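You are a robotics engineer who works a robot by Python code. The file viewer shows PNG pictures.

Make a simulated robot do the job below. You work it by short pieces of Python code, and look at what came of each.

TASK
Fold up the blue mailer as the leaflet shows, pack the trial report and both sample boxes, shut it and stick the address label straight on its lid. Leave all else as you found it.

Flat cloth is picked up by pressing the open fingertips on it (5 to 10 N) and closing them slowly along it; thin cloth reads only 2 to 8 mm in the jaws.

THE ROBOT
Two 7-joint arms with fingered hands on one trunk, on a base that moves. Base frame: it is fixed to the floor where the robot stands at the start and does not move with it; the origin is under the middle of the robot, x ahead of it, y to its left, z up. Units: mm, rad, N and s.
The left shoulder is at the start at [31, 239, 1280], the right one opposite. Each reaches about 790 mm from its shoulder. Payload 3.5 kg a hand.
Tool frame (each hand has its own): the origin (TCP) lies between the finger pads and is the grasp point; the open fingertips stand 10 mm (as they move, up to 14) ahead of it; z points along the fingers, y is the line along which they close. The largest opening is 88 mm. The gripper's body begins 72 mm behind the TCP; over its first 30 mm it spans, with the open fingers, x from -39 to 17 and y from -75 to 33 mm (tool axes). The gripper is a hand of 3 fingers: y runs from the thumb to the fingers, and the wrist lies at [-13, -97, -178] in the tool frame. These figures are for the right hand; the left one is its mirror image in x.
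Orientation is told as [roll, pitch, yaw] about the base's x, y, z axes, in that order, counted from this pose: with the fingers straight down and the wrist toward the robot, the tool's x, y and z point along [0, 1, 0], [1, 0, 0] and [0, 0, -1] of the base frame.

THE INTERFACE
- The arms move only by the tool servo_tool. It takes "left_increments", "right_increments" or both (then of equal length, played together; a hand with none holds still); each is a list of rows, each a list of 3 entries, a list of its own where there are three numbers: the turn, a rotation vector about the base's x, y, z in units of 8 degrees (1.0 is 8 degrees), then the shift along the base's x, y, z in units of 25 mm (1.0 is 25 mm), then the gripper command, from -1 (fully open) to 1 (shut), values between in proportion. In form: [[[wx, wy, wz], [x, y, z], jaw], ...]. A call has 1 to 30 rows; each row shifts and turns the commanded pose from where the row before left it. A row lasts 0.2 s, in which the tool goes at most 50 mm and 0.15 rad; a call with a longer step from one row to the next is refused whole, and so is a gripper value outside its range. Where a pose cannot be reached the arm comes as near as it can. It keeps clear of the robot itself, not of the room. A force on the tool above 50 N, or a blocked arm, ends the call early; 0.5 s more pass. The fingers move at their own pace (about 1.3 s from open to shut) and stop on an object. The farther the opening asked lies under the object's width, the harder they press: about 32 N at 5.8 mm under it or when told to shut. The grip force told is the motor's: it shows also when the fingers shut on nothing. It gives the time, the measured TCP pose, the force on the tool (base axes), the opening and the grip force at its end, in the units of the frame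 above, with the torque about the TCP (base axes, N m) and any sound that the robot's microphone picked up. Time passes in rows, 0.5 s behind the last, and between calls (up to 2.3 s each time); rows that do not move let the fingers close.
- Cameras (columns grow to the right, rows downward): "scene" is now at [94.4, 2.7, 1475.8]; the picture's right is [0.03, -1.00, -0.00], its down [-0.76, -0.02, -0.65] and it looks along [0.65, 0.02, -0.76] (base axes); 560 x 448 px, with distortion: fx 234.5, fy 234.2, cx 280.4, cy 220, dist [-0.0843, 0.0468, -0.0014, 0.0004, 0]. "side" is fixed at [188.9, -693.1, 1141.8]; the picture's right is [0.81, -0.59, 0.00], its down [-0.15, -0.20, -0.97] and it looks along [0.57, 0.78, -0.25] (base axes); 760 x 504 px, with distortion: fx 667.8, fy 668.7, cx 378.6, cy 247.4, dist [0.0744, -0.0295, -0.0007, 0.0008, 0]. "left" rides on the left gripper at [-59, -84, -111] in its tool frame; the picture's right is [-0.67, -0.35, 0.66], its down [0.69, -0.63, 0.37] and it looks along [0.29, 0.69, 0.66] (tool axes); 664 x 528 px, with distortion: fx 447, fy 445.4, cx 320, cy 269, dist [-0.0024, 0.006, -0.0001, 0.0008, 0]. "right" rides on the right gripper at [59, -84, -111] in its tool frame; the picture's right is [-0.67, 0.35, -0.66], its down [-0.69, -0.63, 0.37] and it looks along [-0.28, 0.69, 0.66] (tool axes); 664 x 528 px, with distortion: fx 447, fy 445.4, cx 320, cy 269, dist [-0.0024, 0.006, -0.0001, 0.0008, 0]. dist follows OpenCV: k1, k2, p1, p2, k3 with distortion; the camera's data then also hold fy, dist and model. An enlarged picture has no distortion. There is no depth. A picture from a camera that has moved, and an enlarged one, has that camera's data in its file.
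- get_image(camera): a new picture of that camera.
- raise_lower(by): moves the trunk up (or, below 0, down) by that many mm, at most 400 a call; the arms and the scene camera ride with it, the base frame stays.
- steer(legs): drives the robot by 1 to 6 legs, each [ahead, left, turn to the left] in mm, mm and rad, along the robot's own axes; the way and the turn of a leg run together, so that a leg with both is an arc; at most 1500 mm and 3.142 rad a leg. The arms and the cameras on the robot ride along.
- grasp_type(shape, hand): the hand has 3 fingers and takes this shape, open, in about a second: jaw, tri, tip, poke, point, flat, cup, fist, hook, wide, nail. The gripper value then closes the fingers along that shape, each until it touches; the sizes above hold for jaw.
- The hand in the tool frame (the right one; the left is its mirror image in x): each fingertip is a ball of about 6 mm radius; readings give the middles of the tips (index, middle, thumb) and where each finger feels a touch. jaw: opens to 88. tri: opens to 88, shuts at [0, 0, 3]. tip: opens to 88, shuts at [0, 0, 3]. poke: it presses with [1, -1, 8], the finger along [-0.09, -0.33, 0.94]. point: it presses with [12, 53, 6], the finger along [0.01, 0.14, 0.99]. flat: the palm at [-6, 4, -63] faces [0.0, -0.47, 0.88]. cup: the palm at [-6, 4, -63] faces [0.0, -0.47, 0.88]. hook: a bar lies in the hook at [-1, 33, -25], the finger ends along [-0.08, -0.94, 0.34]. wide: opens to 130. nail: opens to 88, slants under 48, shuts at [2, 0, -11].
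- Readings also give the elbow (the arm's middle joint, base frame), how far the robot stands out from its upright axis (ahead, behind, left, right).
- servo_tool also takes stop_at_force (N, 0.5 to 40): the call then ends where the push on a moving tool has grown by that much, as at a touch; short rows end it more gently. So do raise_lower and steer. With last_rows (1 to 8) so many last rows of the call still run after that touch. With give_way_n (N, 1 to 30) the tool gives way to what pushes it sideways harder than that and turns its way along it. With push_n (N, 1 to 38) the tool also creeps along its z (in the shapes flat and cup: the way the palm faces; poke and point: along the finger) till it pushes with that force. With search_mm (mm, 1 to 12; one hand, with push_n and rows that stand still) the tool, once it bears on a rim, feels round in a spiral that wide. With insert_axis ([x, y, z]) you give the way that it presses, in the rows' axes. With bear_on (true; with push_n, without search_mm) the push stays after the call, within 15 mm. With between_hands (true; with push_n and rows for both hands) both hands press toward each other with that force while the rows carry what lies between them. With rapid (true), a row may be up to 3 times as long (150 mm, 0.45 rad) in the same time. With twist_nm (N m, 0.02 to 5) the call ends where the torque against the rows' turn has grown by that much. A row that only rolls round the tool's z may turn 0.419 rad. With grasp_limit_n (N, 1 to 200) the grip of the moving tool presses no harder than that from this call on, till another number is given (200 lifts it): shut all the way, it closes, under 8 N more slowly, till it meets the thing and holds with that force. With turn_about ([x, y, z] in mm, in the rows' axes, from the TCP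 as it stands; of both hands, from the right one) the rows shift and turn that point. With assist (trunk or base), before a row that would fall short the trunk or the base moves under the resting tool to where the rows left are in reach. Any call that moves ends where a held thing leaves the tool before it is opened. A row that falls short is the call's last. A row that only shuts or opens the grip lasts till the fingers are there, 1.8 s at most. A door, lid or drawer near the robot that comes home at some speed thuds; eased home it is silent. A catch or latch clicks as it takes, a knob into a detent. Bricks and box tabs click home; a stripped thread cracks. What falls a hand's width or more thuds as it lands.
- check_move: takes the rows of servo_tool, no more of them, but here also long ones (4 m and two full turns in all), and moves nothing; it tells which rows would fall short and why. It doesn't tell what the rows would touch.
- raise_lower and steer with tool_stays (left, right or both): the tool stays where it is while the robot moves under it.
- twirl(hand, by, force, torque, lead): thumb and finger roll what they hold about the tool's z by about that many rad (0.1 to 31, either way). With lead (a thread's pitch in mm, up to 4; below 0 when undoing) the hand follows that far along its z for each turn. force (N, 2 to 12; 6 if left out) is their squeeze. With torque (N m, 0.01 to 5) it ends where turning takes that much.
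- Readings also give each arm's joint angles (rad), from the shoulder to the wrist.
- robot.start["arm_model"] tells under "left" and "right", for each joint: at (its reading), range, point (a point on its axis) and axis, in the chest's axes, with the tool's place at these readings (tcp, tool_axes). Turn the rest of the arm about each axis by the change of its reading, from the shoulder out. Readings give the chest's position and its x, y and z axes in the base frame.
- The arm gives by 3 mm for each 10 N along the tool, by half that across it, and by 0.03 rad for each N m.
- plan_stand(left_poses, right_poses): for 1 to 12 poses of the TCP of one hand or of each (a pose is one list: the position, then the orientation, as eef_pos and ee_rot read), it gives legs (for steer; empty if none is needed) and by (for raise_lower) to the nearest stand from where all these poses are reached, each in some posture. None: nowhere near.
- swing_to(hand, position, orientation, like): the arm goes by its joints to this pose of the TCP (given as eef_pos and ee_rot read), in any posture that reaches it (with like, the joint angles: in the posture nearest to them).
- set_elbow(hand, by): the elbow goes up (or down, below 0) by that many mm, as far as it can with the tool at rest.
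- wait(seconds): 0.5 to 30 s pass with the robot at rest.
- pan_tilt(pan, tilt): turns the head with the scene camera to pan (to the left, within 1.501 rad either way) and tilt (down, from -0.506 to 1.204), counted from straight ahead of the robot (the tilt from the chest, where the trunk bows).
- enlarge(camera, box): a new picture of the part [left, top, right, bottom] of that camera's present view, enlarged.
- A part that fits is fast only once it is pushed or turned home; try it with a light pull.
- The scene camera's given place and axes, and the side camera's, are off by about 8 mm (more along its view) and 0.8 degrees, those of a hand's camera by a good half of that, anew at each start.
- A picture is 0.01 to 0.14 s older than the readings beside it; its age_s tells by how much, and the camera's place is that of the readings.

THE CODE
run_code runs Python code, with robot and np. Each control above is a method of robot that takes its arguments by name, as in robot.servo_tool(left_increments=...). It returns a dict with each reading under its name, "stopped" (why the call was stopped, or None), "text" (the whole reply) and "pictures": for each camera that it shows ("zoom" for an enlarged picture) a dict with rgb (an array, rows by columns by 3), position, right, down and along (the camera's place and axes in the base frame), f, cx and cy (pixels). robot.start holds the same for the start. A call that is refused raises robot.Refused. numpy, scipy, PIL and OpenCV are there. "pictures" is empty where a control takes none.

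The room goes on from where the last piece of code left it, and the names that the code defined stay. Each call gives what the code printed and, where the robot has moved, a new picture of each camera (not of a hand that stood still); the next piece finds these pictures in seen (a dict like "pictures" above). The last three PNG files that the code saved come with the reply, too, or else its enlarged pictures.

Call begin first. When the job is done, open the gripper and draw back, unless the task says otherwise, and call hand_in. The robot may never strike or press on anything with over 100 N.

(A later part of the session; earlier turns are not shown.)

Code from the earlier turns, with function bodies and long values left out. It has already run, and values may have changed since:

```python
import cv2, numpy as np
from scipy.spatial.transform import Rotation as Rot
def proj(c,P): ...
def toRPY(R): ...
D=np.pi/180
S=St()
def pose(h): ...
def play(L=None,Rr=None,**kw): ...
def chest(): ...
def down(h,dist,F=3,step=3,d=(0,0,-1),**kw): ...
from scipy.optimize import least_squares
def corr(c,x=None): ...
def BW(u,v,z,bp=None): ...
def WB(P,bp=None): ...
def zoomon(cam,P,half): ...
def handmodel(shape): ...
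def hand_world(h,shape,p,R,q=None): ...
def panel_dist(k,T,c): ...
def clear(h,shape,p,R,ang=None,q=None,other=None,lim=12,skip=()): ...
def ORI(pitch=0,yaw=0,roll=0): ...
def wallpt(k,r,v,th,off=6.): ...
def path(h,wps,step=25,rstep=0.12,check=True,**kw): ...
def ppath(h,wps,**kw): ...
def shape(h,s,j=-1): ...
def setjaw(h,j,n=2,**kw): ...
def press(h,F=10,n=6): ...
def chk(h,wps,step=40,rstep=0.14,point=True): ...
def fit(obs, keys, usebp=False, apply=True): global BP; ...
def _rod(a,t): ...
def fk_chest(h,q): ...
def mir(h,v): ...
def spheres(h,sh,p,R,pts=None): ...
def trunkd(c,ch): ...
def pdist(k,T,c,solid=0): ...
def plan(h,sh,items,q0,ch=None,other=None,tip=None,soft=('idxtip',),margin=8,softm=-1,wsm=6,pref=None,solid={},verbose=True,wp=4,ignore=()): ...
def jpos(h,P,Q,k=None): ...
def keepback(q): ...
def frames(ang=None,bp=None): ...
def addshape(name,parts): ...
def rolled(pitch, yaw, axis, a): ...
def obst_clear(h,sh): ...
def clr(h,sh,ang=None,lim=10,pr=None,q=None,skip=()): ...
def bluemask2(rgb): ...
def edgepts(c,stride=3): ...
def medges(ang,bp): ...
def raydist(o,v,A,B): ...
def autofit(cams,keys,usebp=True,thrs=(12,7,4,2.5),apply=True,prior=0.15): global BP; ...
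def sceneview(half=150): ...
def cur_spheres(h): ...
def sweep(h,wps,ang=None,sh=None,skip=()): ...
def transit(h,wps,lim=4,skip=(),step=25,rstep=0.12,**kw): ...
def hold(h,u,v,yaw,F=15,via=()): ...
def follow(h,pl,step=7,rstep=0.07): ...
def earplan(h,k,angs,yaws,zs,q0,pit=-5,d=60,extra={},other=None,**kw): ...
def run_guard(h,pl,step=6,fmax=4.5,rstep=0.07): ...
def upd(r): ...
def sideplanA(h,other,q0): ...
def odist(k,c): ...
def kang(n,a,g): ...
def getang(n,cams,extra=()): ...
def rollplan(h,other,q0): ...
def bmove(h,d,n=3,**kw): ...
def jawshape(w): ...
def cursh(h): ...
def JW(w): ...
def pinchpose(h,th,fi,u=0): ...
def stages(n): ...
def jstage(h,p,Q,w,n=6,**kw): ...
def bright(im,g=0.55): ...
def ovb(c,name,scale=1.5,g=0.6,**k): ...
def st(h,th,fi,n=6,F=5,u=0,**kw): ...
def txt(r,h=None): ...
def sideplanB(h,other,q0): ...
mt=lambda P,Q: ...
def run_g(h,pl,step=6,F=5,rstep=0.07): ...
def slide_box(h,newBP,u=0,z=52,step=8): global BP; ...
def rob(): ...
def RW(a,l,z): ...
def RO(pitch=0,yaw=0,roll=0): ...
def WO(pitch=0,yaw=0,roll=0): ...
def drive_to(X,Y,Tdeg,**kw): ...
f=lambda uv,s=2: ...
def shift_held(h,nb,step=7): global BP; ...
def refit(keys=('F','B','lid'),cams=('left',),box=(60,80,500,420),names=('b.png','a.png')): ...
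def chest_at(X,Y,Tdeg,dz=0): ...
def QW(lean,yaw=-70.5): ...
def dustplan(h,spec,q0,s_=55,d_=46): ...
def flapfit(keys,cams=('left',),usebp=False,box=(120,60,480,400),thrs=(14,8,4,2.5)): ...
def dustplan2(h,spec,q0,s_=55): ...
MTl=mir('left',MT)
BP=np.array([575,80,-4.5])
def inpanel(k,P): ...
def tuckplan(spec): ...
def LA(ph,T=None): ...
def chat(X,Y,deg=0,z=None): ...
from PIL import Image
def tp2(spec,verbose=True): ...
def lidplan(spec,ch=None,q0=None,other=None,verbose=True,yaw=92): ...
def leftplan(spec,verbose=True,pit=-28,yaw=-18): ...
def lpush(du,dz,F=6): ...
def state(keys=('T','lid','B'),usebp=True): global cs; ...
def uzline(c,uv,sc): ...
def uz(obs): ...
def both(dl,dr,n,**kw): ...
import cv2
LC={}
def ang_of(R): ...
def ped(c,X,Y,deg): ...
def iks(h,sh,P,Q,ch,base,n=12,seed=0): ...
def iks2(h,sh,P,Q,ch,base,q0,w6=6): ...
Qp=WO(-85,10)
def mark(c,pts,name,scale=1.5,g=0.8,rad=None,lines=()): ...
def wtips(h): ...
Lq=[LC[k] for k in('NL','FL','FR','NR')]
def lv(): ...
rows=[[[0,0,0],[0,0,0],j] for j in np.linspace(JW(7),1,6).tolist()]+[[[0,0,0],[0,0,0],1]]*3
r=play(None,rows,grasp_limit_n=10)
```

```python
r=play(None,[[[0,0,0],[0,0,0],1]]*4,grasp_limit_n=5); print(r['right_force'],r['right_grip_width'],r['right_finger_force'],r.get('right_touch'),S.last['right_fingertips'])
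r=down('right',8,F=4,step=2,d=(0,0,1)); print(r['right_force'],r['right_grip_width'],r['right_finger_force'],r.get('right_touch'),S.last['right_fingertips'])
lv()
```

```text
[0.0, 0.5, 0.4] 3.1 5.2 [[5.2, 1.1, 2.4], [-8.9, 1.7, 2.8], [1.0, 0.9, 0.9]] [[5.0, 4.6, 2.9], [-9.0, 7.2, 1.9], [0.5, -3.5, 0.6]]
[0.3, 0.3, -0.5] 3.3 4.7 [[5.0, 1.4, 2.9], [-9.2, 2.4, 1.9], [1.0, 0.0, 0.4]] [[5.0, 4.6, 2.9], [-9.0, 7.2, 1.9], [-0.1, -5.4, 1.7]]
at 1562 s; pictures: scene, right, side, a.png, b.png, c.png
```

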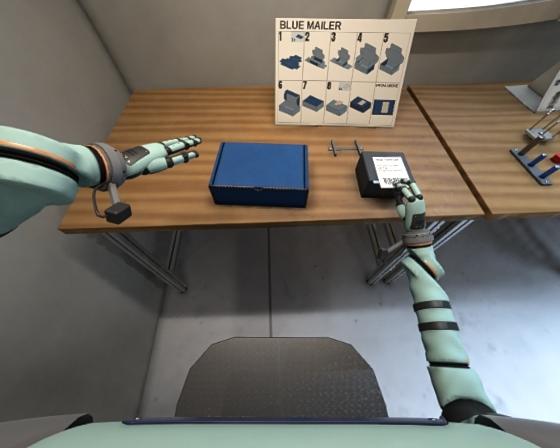

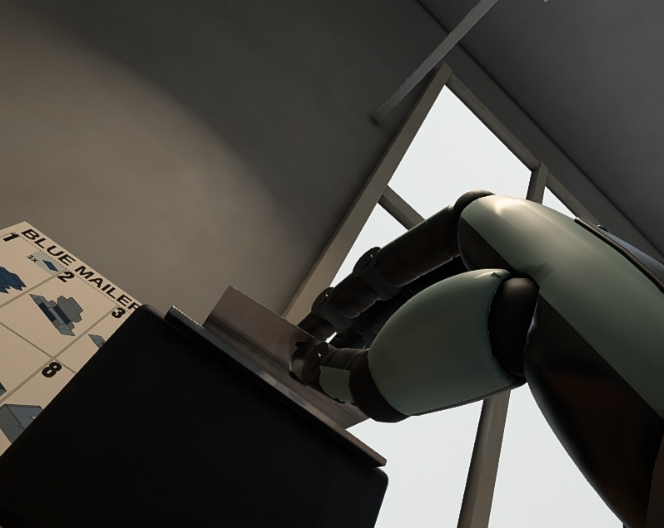

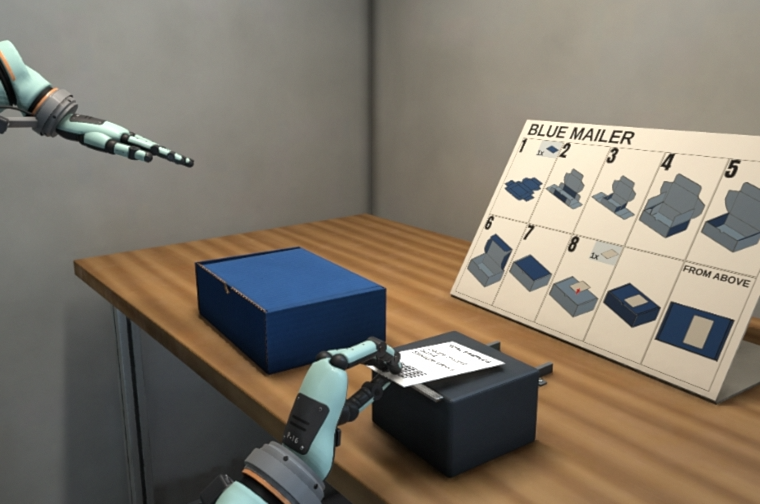

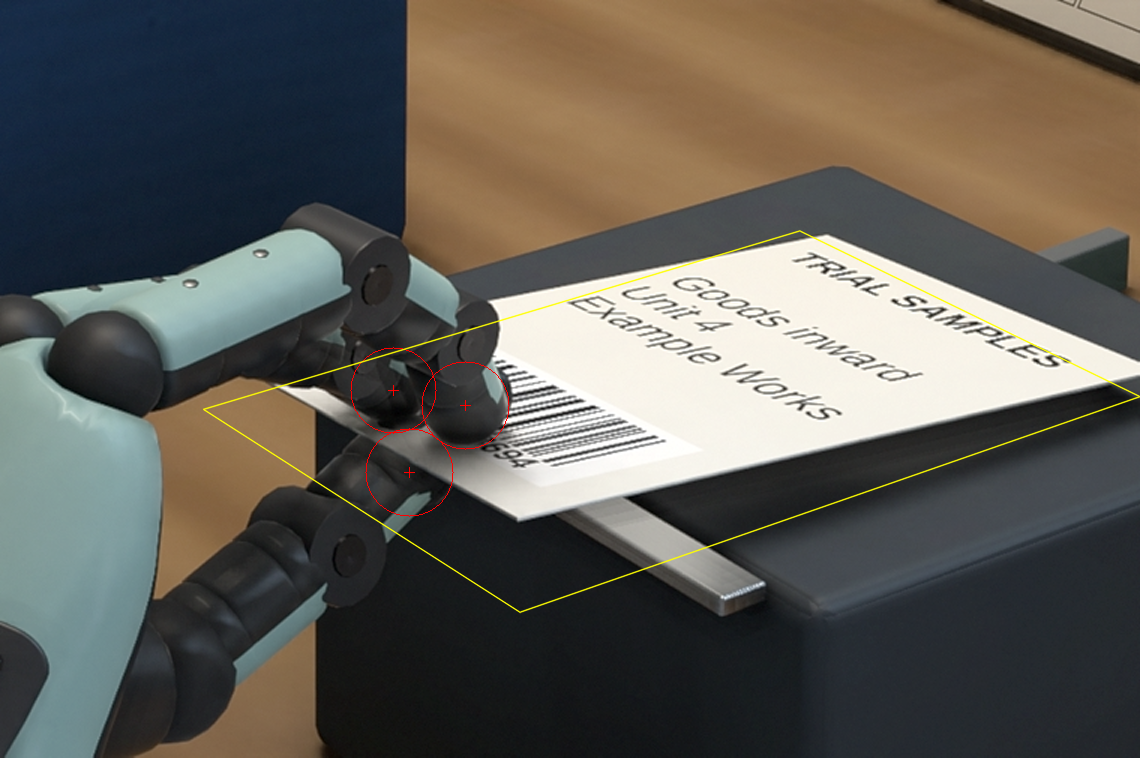

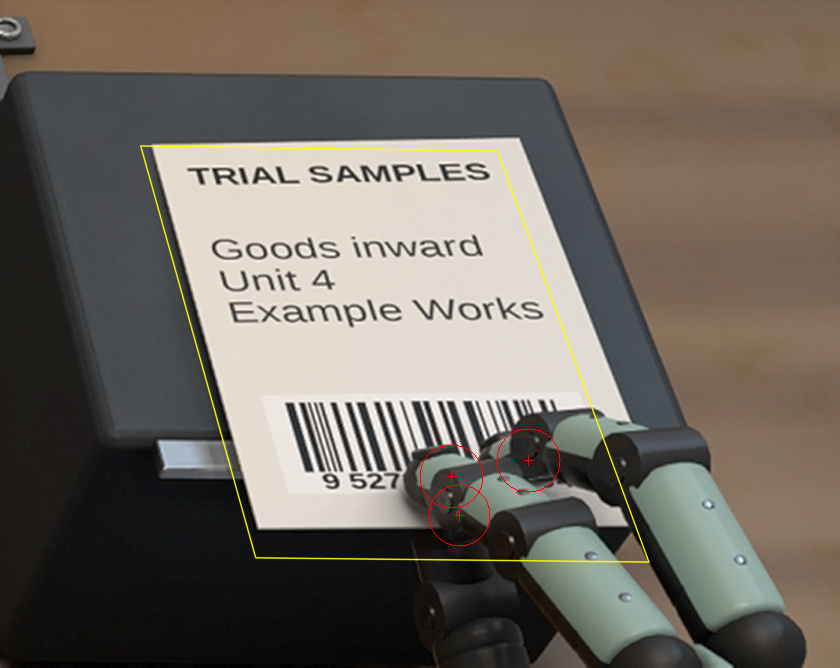

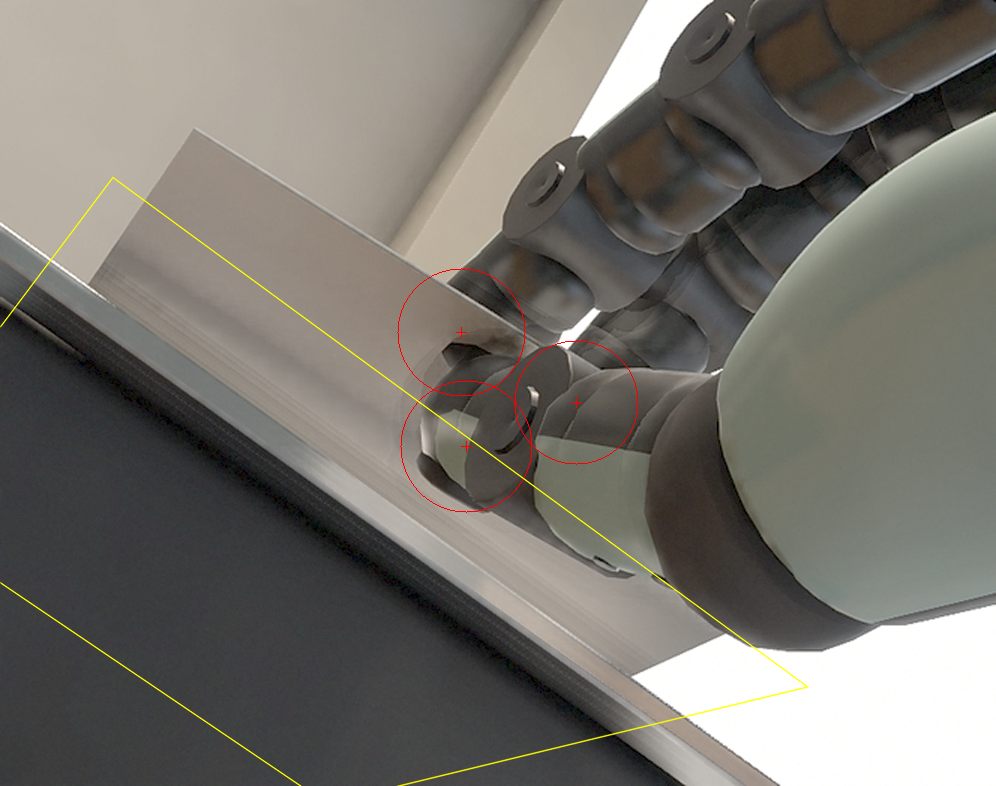

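```python
from scipy.ndimage import map_coordinates, gaussian_filter
LW,LH=75.6,113.0
LCORN=np.array([[-LH/2,LW/2,0],[LH/2,LW/2,0],[LH/2,-LW/2,0],[-LH/2,-LW/2,0]])
def lpose(x): return Rot.from_euler('xyz',x[3:],degrees=True).as_matrix(),np.array(x[:3])
def lcorn(x): R,t=lpose(x); return LCORN@R.T+t
def white(im):
    f=im.astype('f4'); return gaussian_filter(np.minimum(f[...,0],f[...,1])-2.5*np.maximum(f[...,1]-f[...,0],0),0.8)
def lfit(cs,x0,thrs=(30,14,6,3),fix=None,prior=0.02):
    x=np.array(x0,float); ccs=[corr(c) for c in cs]; W=[white(c['rgb']) for c in cs]; ts=np.linspace(0.04,0.96,24)
    for thr in thrs:
        M=[]
        for cc,w in zip(ccs,W):
            C=lcorn(x); uvC=np.array([proj(cc,P)[0] for P in C]); cen=uvC.mean(0)
            for i in range(4):
                a,b=LCORN[i],LCORN[(i+1)%4]; d=uvC[(i+1)%4]-uvC[i]; n=np.array([-d[1],d[0]])/np.linalg.norm(d)
                if n@(uvC[i]-cen)<0: n=-n
                R,t=lpose(x)
                for s in ts:
                    L=a+(b-a)*s; uv=proj(cc,R@L+t)[0]; o=np.arange(-thr-3,thr+3.01,0.5); pts=uv+o[:,None]*n
                    if pts.min()<1 or pts[:,0].max()>w.shape[1]-2 or pts[:,1].max()>w.shape[0]-2: continue
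                    v=map_coordinates(w,[pts[:,1],pts[:,0]],order=1); g=v[:-8]-v[8:]; ok=(v[:-8]>120)
                    g=np.where(ok,g,0); big=np.where(g>max(55,0.75*g.max()))[0]
                    if len(big)==0: continue
                    j=big[-1]; lo=max(0,j-8); j=lo+int(g[lo:j+1].argmax()); M.append((cc,L,uv+(o[j]+2)*n,n))
        def f(y):
            R,t=lpose(y); r=[(proj(cc,R@L+t)[0]-q)@n for cc,L,q,n in M]; e=(y-np.array(x0))*prior
            if fix is not None: e=e+np.array(fix)*(y-np.array(x0))*50
            return np.r_[r,e]
        s=least_squares(f,x,loss='cauchy',f_scale=max(0.7,thr/5)); x=s.x
    r=f(x)[:len(M)]; print('label',np.round(x,1),'n',len(M),'inl',int((abs(r)<1.5).sum()),'rms',round(float(np.sqrt(np.mean(r[abs(r)<1.5]**2))),2)); return x
def llook(x0,hs=(80,32),cams=('side','scene'),**k):
    global lcs
    lcs=[zoomon(c,np.array(x0[:3]),h) for c,h in zip(cams,hs)]; x=lfit(lcs,x0,**k)
    for c,nm in zip(lcs,('a.png','b.png','c.png')): mark(c,[],nm,scale=1.4,lines=[lcorn(x)])
    return x
def inhand(x):
    p,R=pose('right'); Rl,t=lpose(x); return R.T@Rl,R.T@(t-p)
def predict(ih):
    p,R=pose('right'); return np.r_[p+R@ih[1],Rot.from_matrix(R@ih[0]).as_euler('xyz',degrees=True)]
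r=down('right',16,F=4,step=4,d=(0,0,1)); print(r['right_force'],r['right_grip_width'],r['right_finger_force'],r.get('right_touch'),S.last['right_fingertips'])
LX=llook([567,-255,892,-5,11,-2])
```

```text
[-0.3, -1.0, 0.1] 3.2 4.6 [[4.5, 0.9, 3.5], [-10.5, 1.5, 2.0], [1.4, 0.2, 1.8]] [[5.0, 4.6, 2.9], [-9.0, 7.2, 1.9], [-0.1, -5.4, 1.7]]
label [ 565.7 -253.4  892.9   -5.7    9.6   -3.9] n 140 inl 113 rms 0.25
at 1563 s; pictures: scene, right, side, a.png, b.png
```

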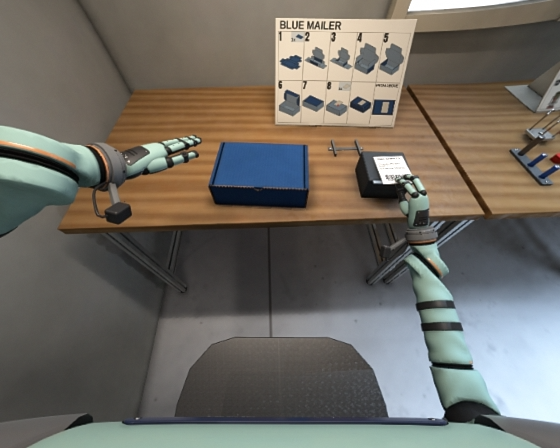

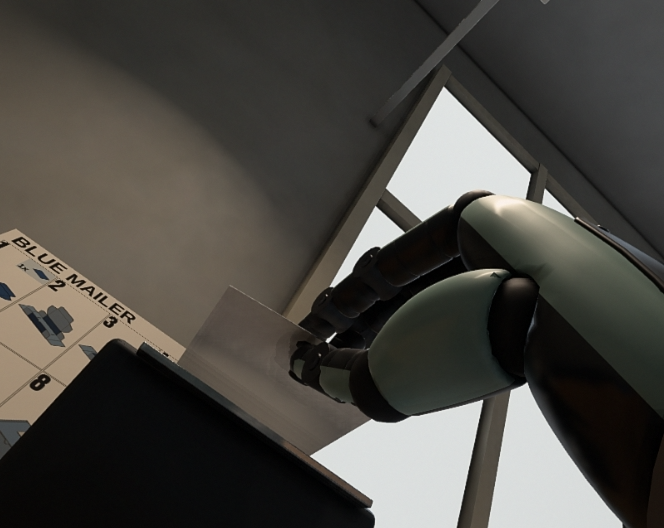

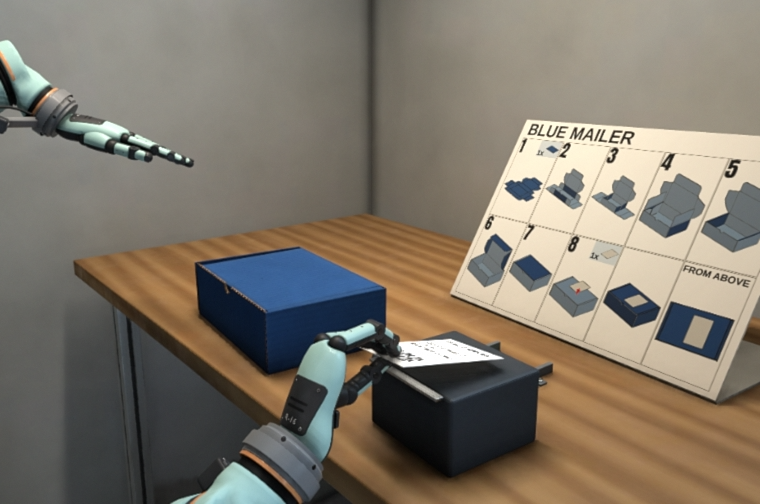

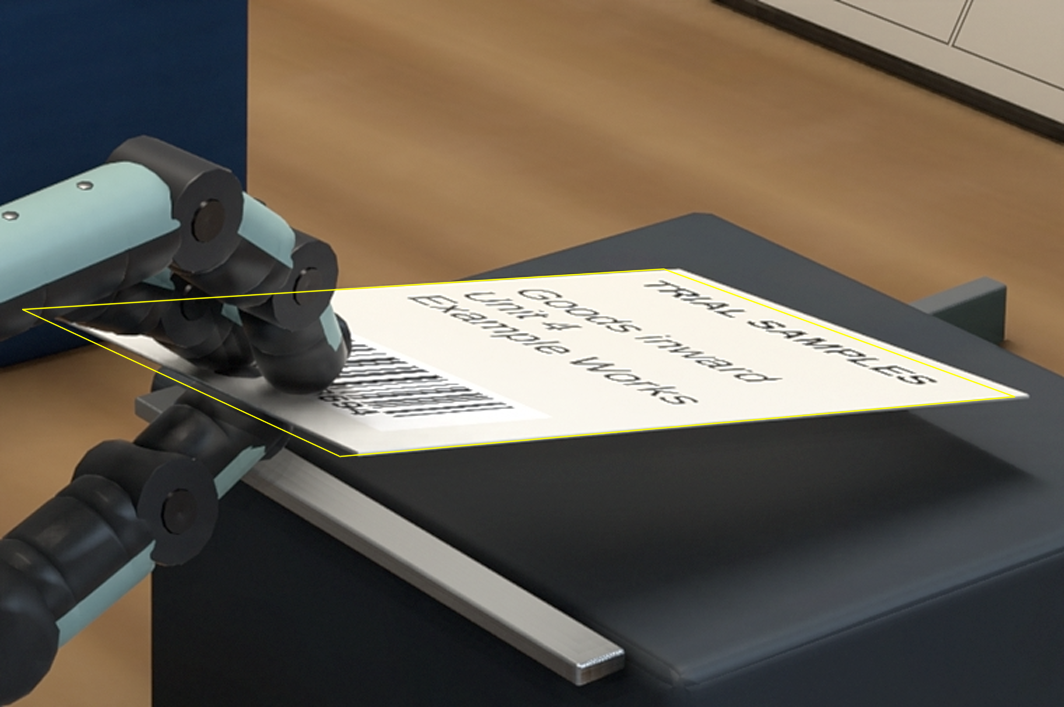

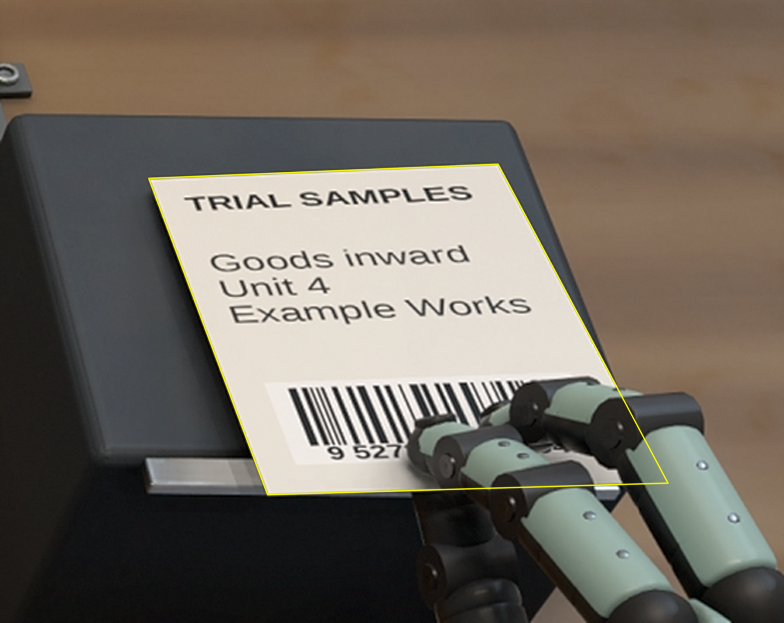

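```python
IH=inhand(LX)
r=down('right',12,F=4,step=4,d=(0,0,1)); LX=llook(predict(IH)); IH=inhand(LX); print(np.round(IH[1],1))
r=upd(robot.wait(seconds=6)); print(r['right_grip_width'],r['right_finger_force'],r.get('right_touch'),S.last['right_fingertips'])
LX=llook(predict(IH)); IH=inhand(LX); print(np.round(IH[1],1))
```

```text
label [ 566.4 -252.6  904.    -5.7   10.3   -2.6] n 142 inl 113 rms 0.27
[-5.6 -3.4 49.1]
2.7 4.8 [[5.3, 0.9, 2.5], [-10.3, 1.8, 2.4], [0.5, 1.2, 2.7]] [[5.0, 4.6, 2.9], [-9.3, 6.4, 2.5], [1.1, -3.5, 0.6]]
label [ 565.9 -253.2  903.4   -4.9   11.5   -3.2] n 137 inl 113 rms 0.31
[-6.2 -4.1 48.6]
at 1570 s; pictures: scene, right, side, a.png, b.png
```

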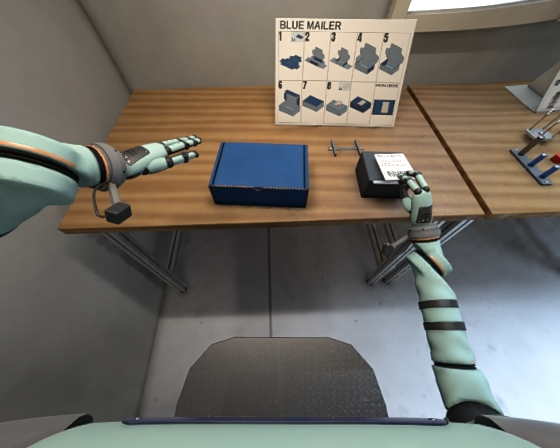

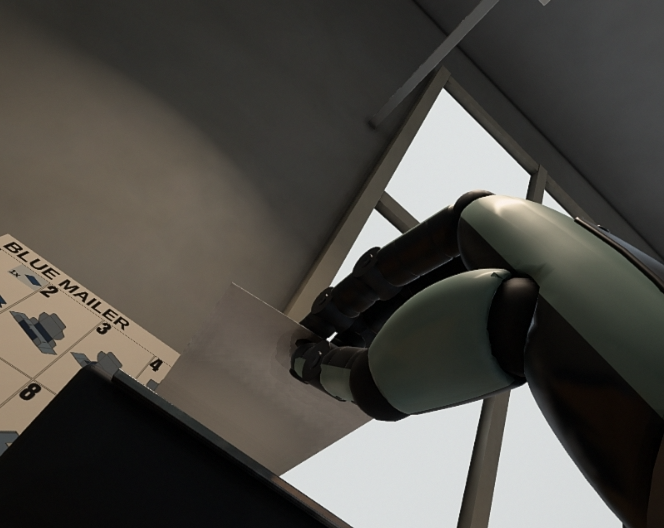

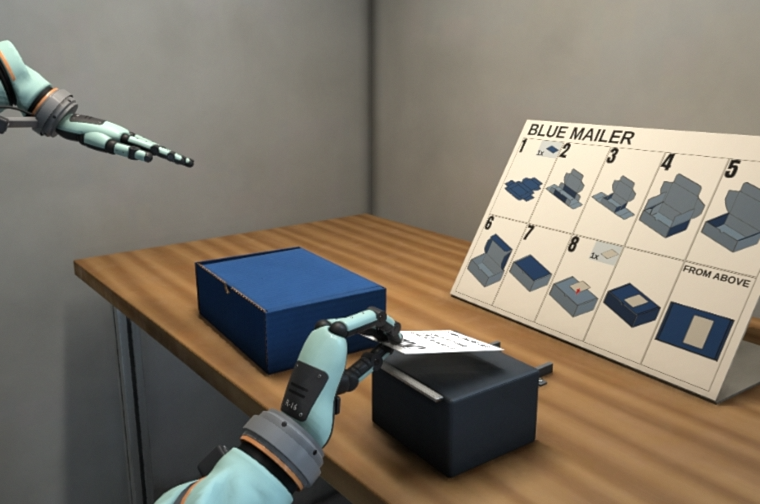

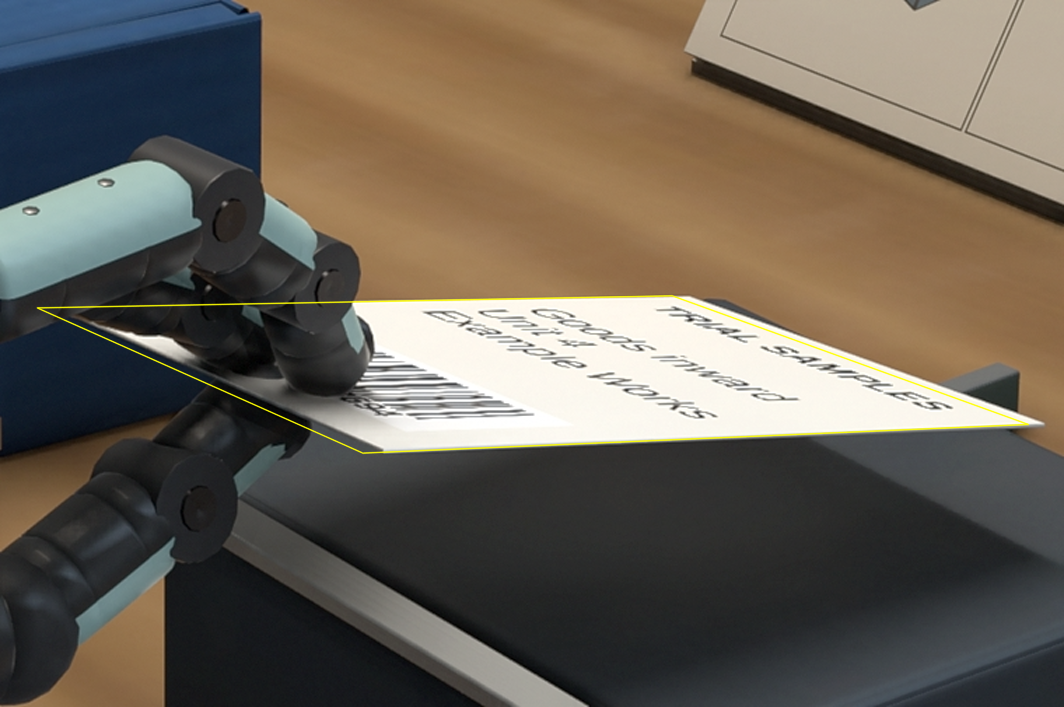

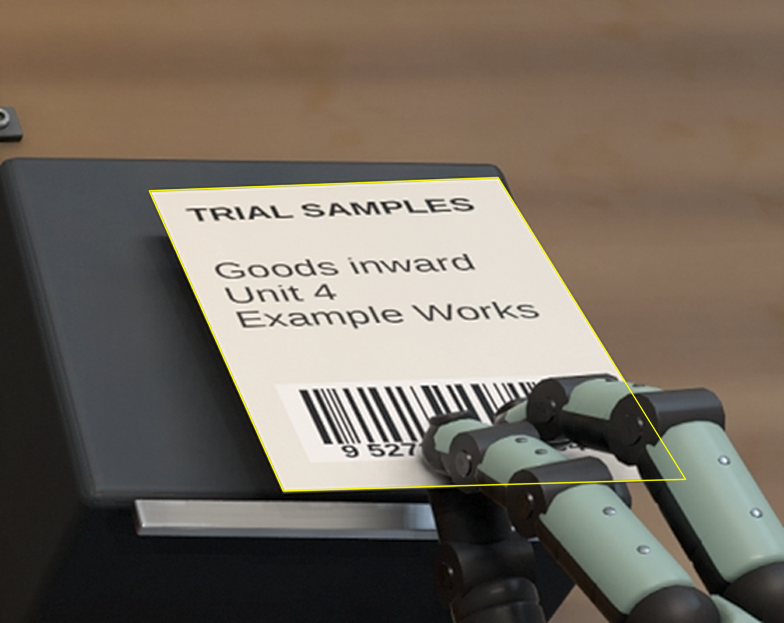

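```python
def handfor(pit,gap,du=0,dv=0,dyaw=0,roll=0,ih=None):
    ih=ih or IH; Rl=Rot.from_euler('xyz',[roll,pit,BP[2]+dyaw],degrees=True).as_matrix()
    far=BW(56.5+du,-19+dv,77.3+gap); t=far-Rl@np.array([LH/2,0,0]); R=Rl@ih[0].T; return t-R@ih[1],R
p,R=pose('right'); T1=handfor(16,22); T2=handfor(17,15)
wps=[(p+[0,0,20],R),(np.array([T1[0][0]-10,-120,T1[0][2]+6]),handfor(13,0)[1]),T1,T2]
print(sweep('right',wps,sh='shut')); print(chk('right',wps,point=False)); print(np.round(toRPY(T2[1])/D,1),np.round(T2[0],1))
print('at touch',[ (a,{k:v for k,v in sweep('right',[T2,handfor(a,0)],sh='shut').items() if k in('F','lid','table')}) for a in (15,18,21)])
for w in wps: r=path('right',[w],step=16,rstep=0.06,stop_at_force=None) if False else path('right',[w],step=16,rstep=0.06)
print(r['right_grip_width'],r['right_finger_force'],r.get('right_touch'),S.last['right_joint angles'],S.last['right_elbow'])
LX=llook(predict(IH),hs=(70,30)); IH=inhand(LX); print(np.round(IH[1],1), np.round([WB(c) for c in lcorn(LX)],1))
```

```text
{'dispenser': (28, 'thumb', 0, 0.5), 'table': (60, 'flange', 3, 1.0), 'KR': (26, 'thumb', 2, 0.6), 'lid': (24, 'thumb', 3, 1.0), 'F': (21, 'thumb', 3, 1.0), 'T': (24, 'thumb', 3, 1.0), 'eFR': (24, 'thenar', 2, 0.53), 'SR': (22, 'thenar', 2, 0.53), 'IR': (22, 'thenar', 2, 0.53), 'DR': (24, 'thenar', 2, 0.6), 'floor': (89, 'flange', 2, 0.33), 'eBR': (70, 'thumbtip', 2, 0.47), 'KL': (92, 'cam', 2, 1.0)}
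every row is in reach
[ 32.5 -78.4 -23.4] [552.3  56.9 921.7]
at touch [(15, {'table': (41, 'flange', 1, 1.0), 'F': (3, 'thumb', 1, 1.0), 'lid': (7, 'thumb', 1, 1.0)}), (18, {'table': (51, 'flange', 1, 1.0), 'F': (9, 'thumb', 1, 1.0), 'lid': (13, 'thumb', 1, 1.0)}), (21, {'table': (60, 'flange', 0, 1.0), 'F': (16, 'thumb', 1, 1.0), 'lid': (19, 'thumb', 1, 1.0)})]
2.7 5.2 [[5.3, 1.8, 1.6], [-9.2, 1.9, 2.1], [0.2, 0.1, 1.6]] [0.667, 0.225, -0.986, 1.56, 1.234, 1.26, -1.581] [225.3, -232.4, 864.6]
label [597.1  56.3 908.   -0.   19.1  -3.1] n 162 inl 124 rms 0.47
[-9.2 -4.3 45.3] [[-53.4  15.6 126.5]
 [ 53.3  16.   89.4]
 [ 53.6 -59.6  89.4]
 [-53.2 -60.  126.5]]
at 1579 s; pictures: scene, right, side, a.png, b.png
```

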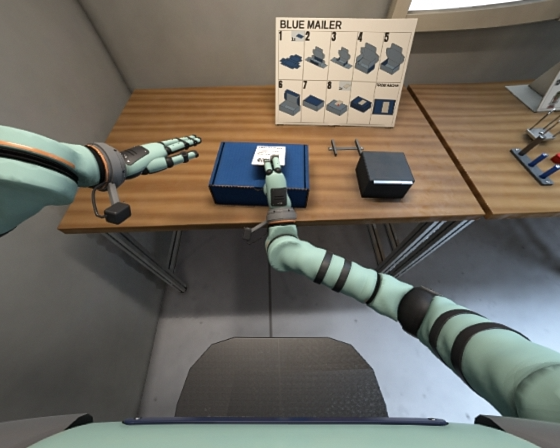

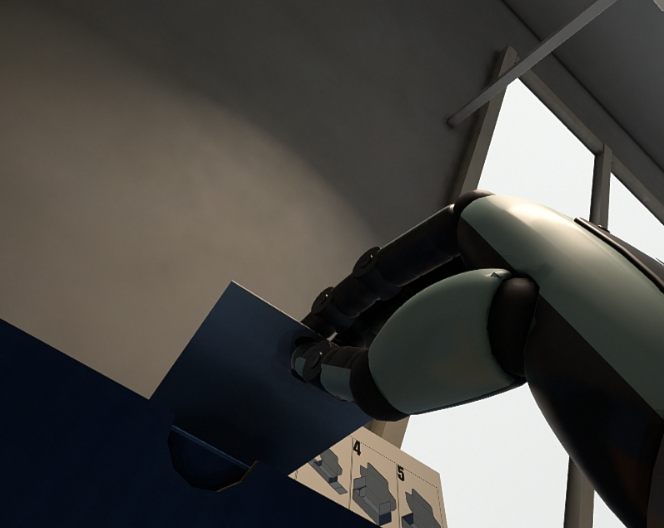

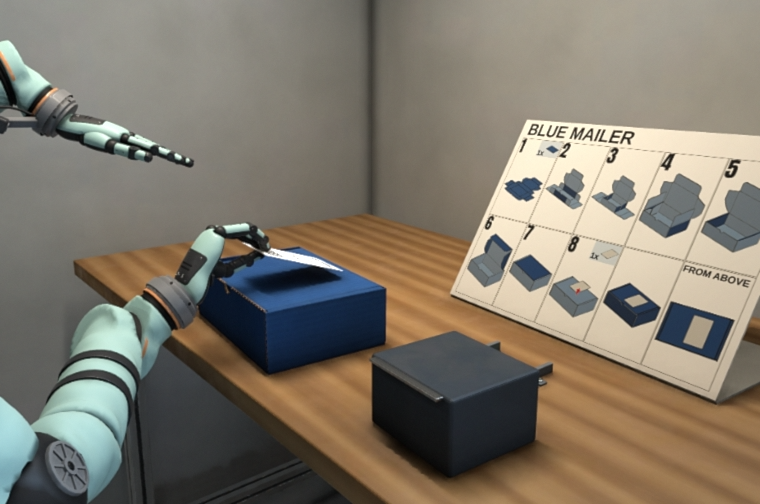

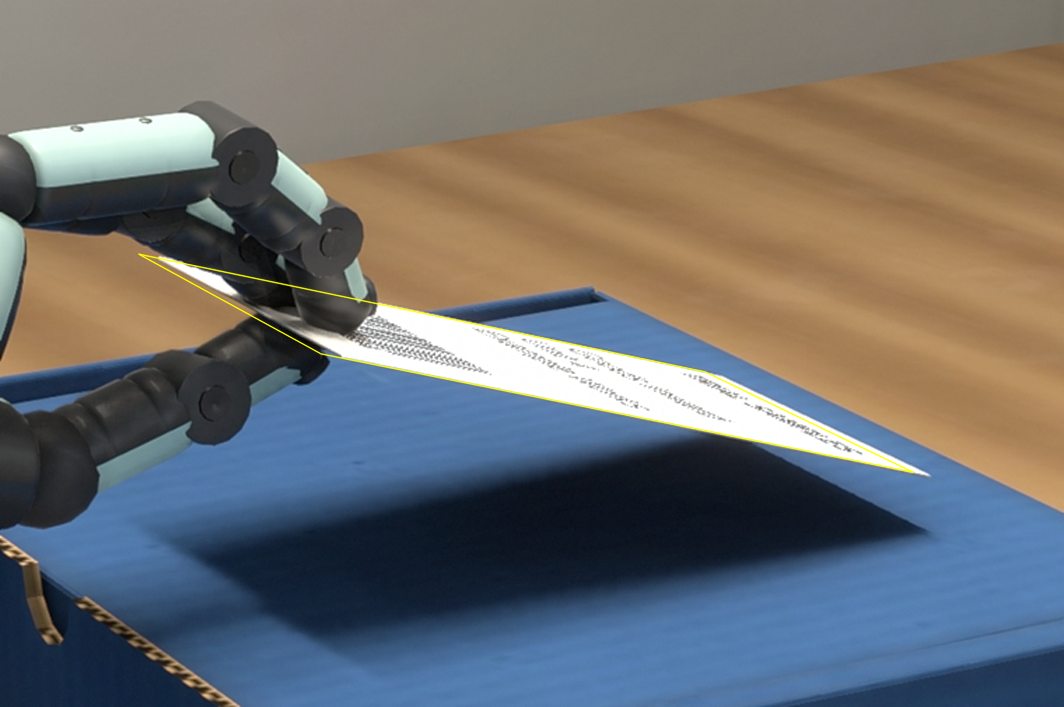

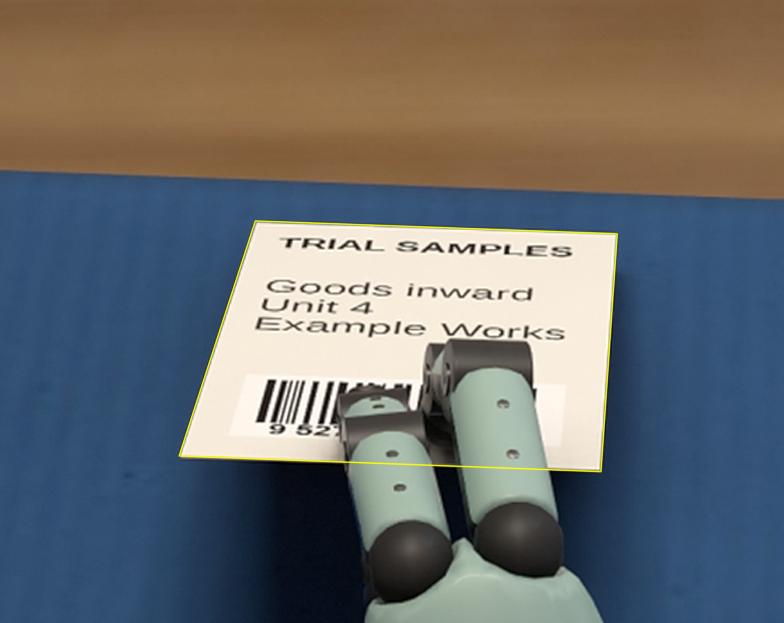

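```python
def labclear(h,sh,p,R,x):
    nm,c,r=spheres(h,sh,p,R); Rl,t=lpose(x); q=(c-t)@Rl; e=np.maximum(np.abs(q[:,:2])-[LH/2,LW/2],0); d=np.hypot(np.linalg.norm(e,axis=1),q[:,2])-r
    o={}
    for a,b in zip(nm,d): o[a]=min(o.get(a,99),round(float(b),1))
    return {k:v for k,v in o.items() if v<25}
QLp=rolled(6,-58,(0,1,0),12)
xl=np.r_[BW(3,-19,77.3+18.5),0,19,BP[2]]
print(labclear('left','flat',BW(51,-19,85.6)-QLp@MTl,QLp,xl))
wl=[(BW(20,90,170)-QLp@MTl,QLp),(BW(51,-19,135)-QLp@MTl,QLp),(BW(51,-19,112)-QLp@MTl,QLp)]
print(sweep('left',wl+[(BW(51,-19,85.6)-QLp@MTl,QLp)])); print(chk('left',wl+[(BW(51,-19,85.6)-QLp@MTl,QLp)],point=False))
print(iks2('left','flat',*wl[0],chest(),(3,28,0),np.array(S.last['left_joint angles'])),iks2('left','flat',*wl[2],chest(),(3,28,0),np.array(S.last['left_joint angles'])))
```

```text
{'idx': 11.6, 'idxtip': 2.3, 'mid': 9.3, 'midtip': -0.0, 'thumbtip': 20.1}
{'wall': (71, 'upper', 0, 0.08), 'lid': (2, 'midtip', 3, 1.0), 'SL': (91, 'midtip', 0, 1.0), 'KL': (89, 'midtip', 1, 0.1), 'IL': (89, 'midtip', 1, 0.1), 'DL': (88, 'midtip', 1, 0.1), 'eBL': (94, 'midtip', 0, 1.0), 'B': (26, 'midtip', 3, 1.0), 'other': (31, 'thumbtip', 3, 1.0), 'KR': (86, 'idxtip', 3, 1.0), 'IR': (86, 'idxtip', 3, 1.0), 'DR': (81, 'idxtip', 3, 1.0), 'T': (81, 'thumbtip', 3, 1.0), 'eBR': (90, 'idxtip', 3, 1.0), 'floor': (77, 'midtip', 3, 1.0), 'F': (88, 'thumbtip', 3, 1.0), 'SR': (92, 'idxtip', 3, 1.0), 'table': (80, 'midtip', 3, 1.0), 'eFR': (99, 'idxtip', 3, 1.0)}
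every row is in reach
(np.float64(4.1), array([ 1.19,  0.79, -0.43,  1.28,  2.17, -2.13,  0.3 ]), array([ 338.,  413., 1055.])) (np.float64(4.5), array([ 1.27,  0.52, -0.57,  1.1 ,  1.89, -1.88,  0.21]), array([ 364.,  335., 1039.]))
at 1579 s; pictures: scene, side
```

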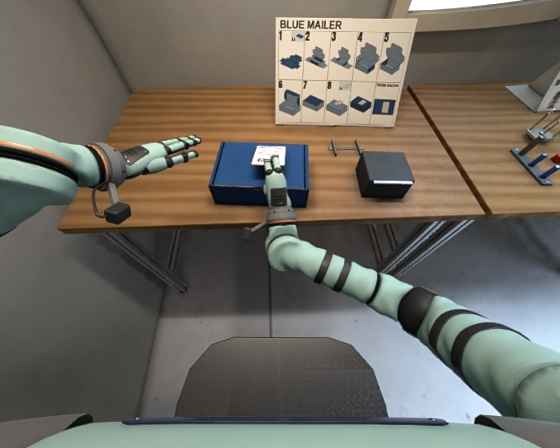

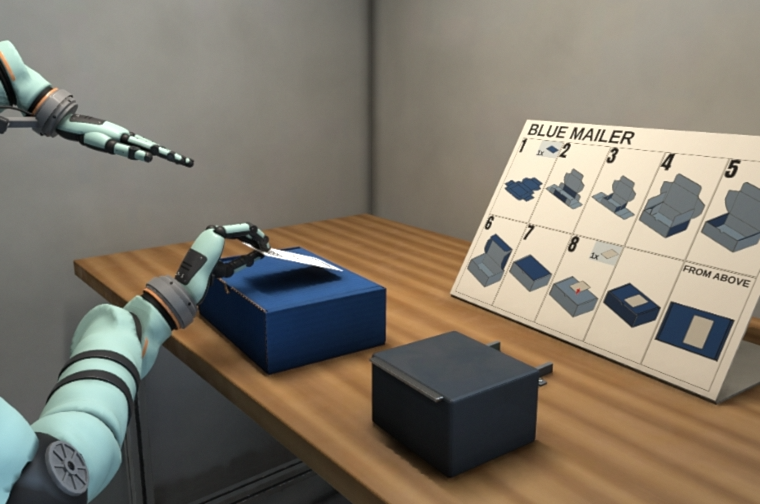

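```python
transit('left',wl,lim=10,step=25); print(S.last['left_elbow'],S.last['left_joint angles'],S.last['left_force'])
LX=llook(predict(IH),hs=(70,30)); IH=inhand(LX); print(np.round(IH[1],1), np.round([WB(c) for c in lcorn(LX)],1))
mark(zoomon('left',np.array(LX[:3]),200),[],'c.png',lines=[lcorn(LX),[BW(78,109,77),BW(78,-109,77),BW(-78,-109,77),BW(-78,109,77)]])
```

```text
min clearance [('lid', (28, 'midtip', 2, 1.0)), ('other', (37, 'thumbtip', 2, 1.0))]
[362.2, 350.2, 1060.2] [1.316, 0.616, -0.74, 1.138, 1.99, -1.754, 0.18] [-0.4, -0.9, 0.1]
label [596.7  55.8 908.1   0.2  19.2  -2.9] n 151 inl 113 rms 0.51
[-8.5 -4.5 44. ] [[-53.9  15.  126.8]
 [ 52.9  15.5  89.6]
 [ 53.2 -60.1  89.5]
 [-53.6 -60.6 126.6]]
at 1583 s; pictures: scene, left, side, a.png, b.png, c.png
```

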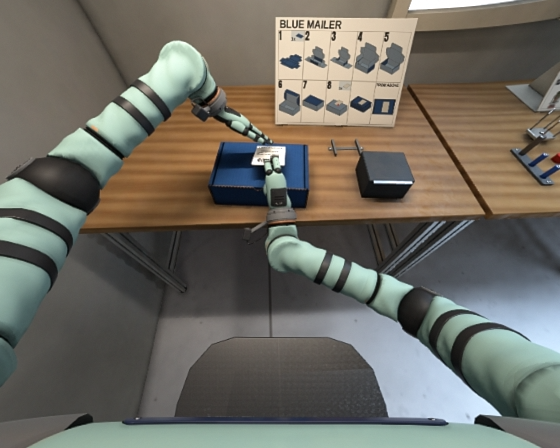

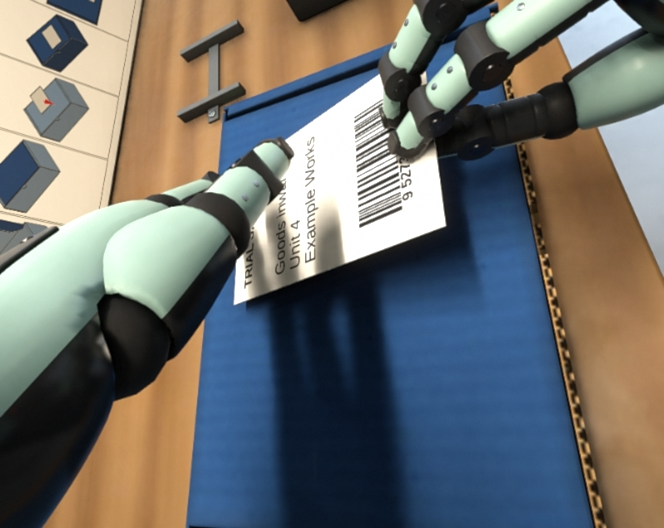

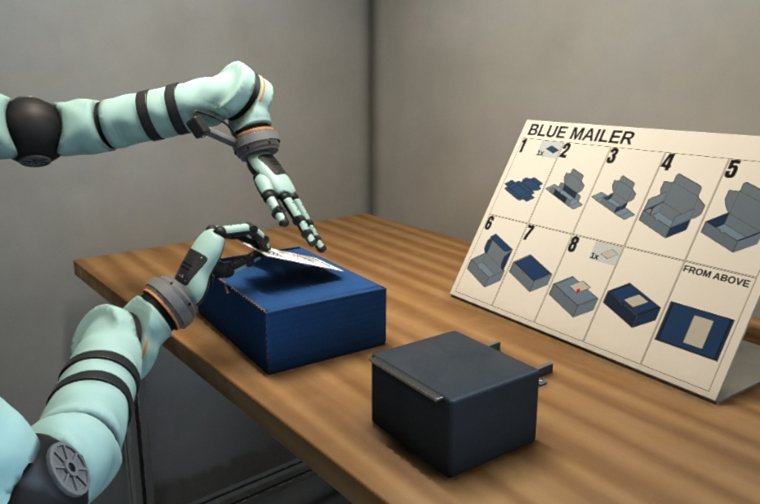

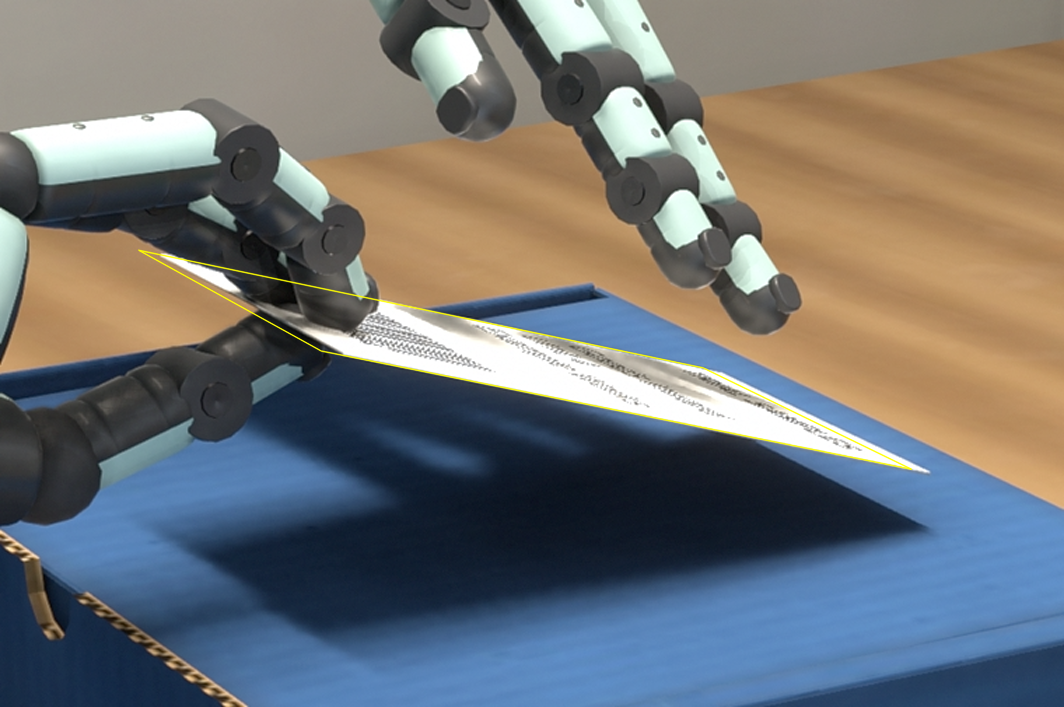

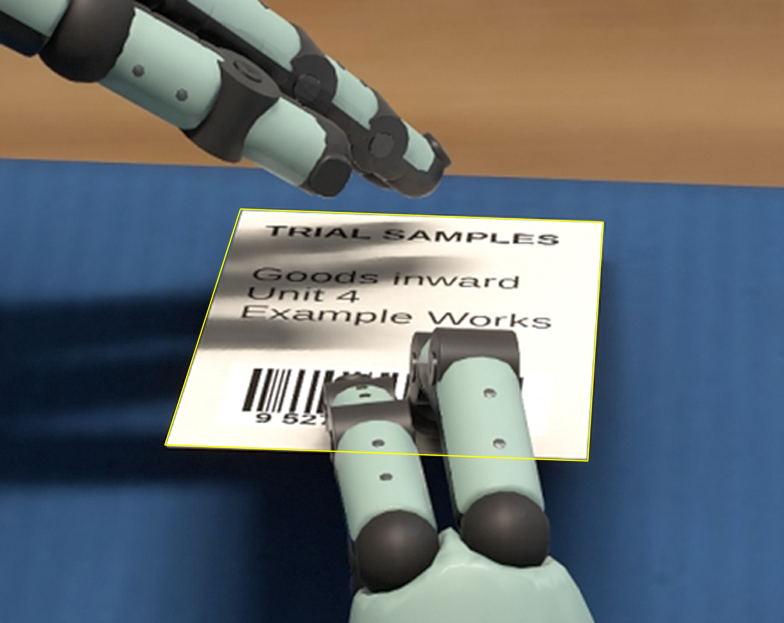

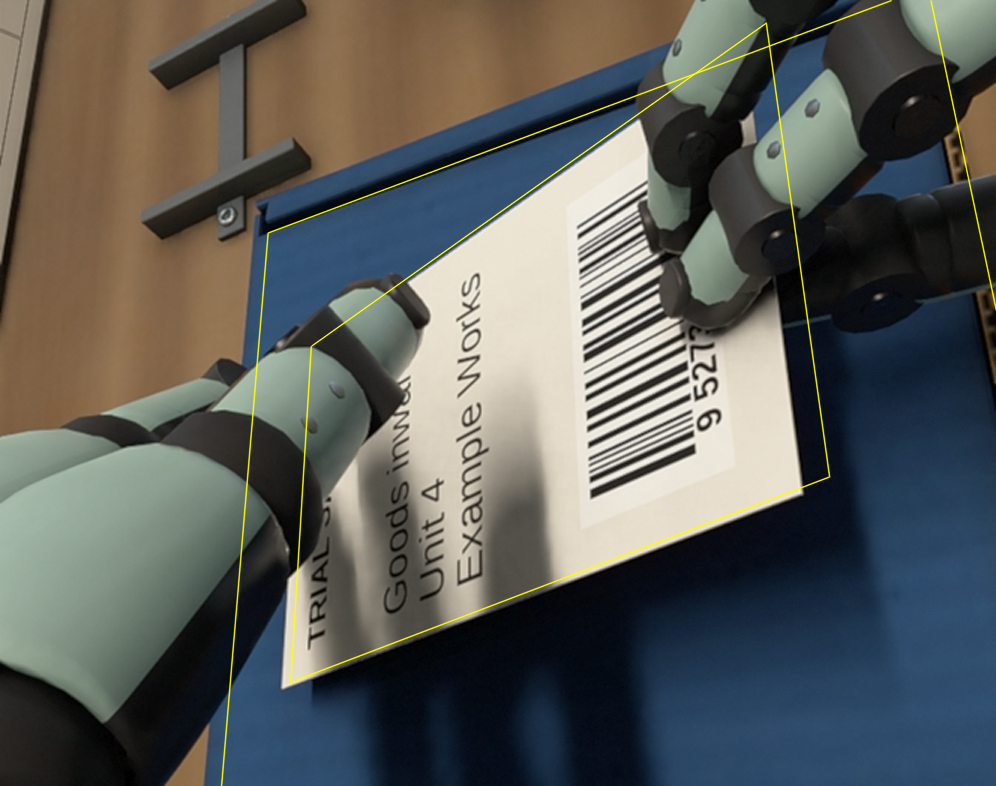

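```python
bmove('right',(0,3,-7),n=4)
r=bmove('right',(0,0,-6.5),n=5,stop_at_force=3); print(r['right_force'],r['right_grip_width'],r.get('right_touch'))
LX=llook(predict(IH),hs=(70,30)); print(np.round([WB(c) for c in lcorn(LX)],1))
lidq=[BW(82,109,77),BW(82,-109,77),BW(-75,-109,77),BW(-75,109,77)]
mark(zoomon('left',np.array(LX[:3]),200),[],'c.png',lines=[lcorn(LX),lidq])
```

```text
[0.4, 1.0, -0.4] 2.2 [[5.6, 1.8, 3.3], [-10.4, 2.4, 1.8], [0.3, 2.1, 2.2]]
label [597.3  58.1 896.2   1.1  16.5  -3.8] n 145 inl 113 rms 0.43
[[-53.4  18.1 113. ]
 [ 54.9  17.   80.9]
 [ 53.7 -58.6  79.5]
 [-54.7 -57.4 111.6]]
at 1585 s; pictures: scene, right, side, a.png, b.png, c.png
```

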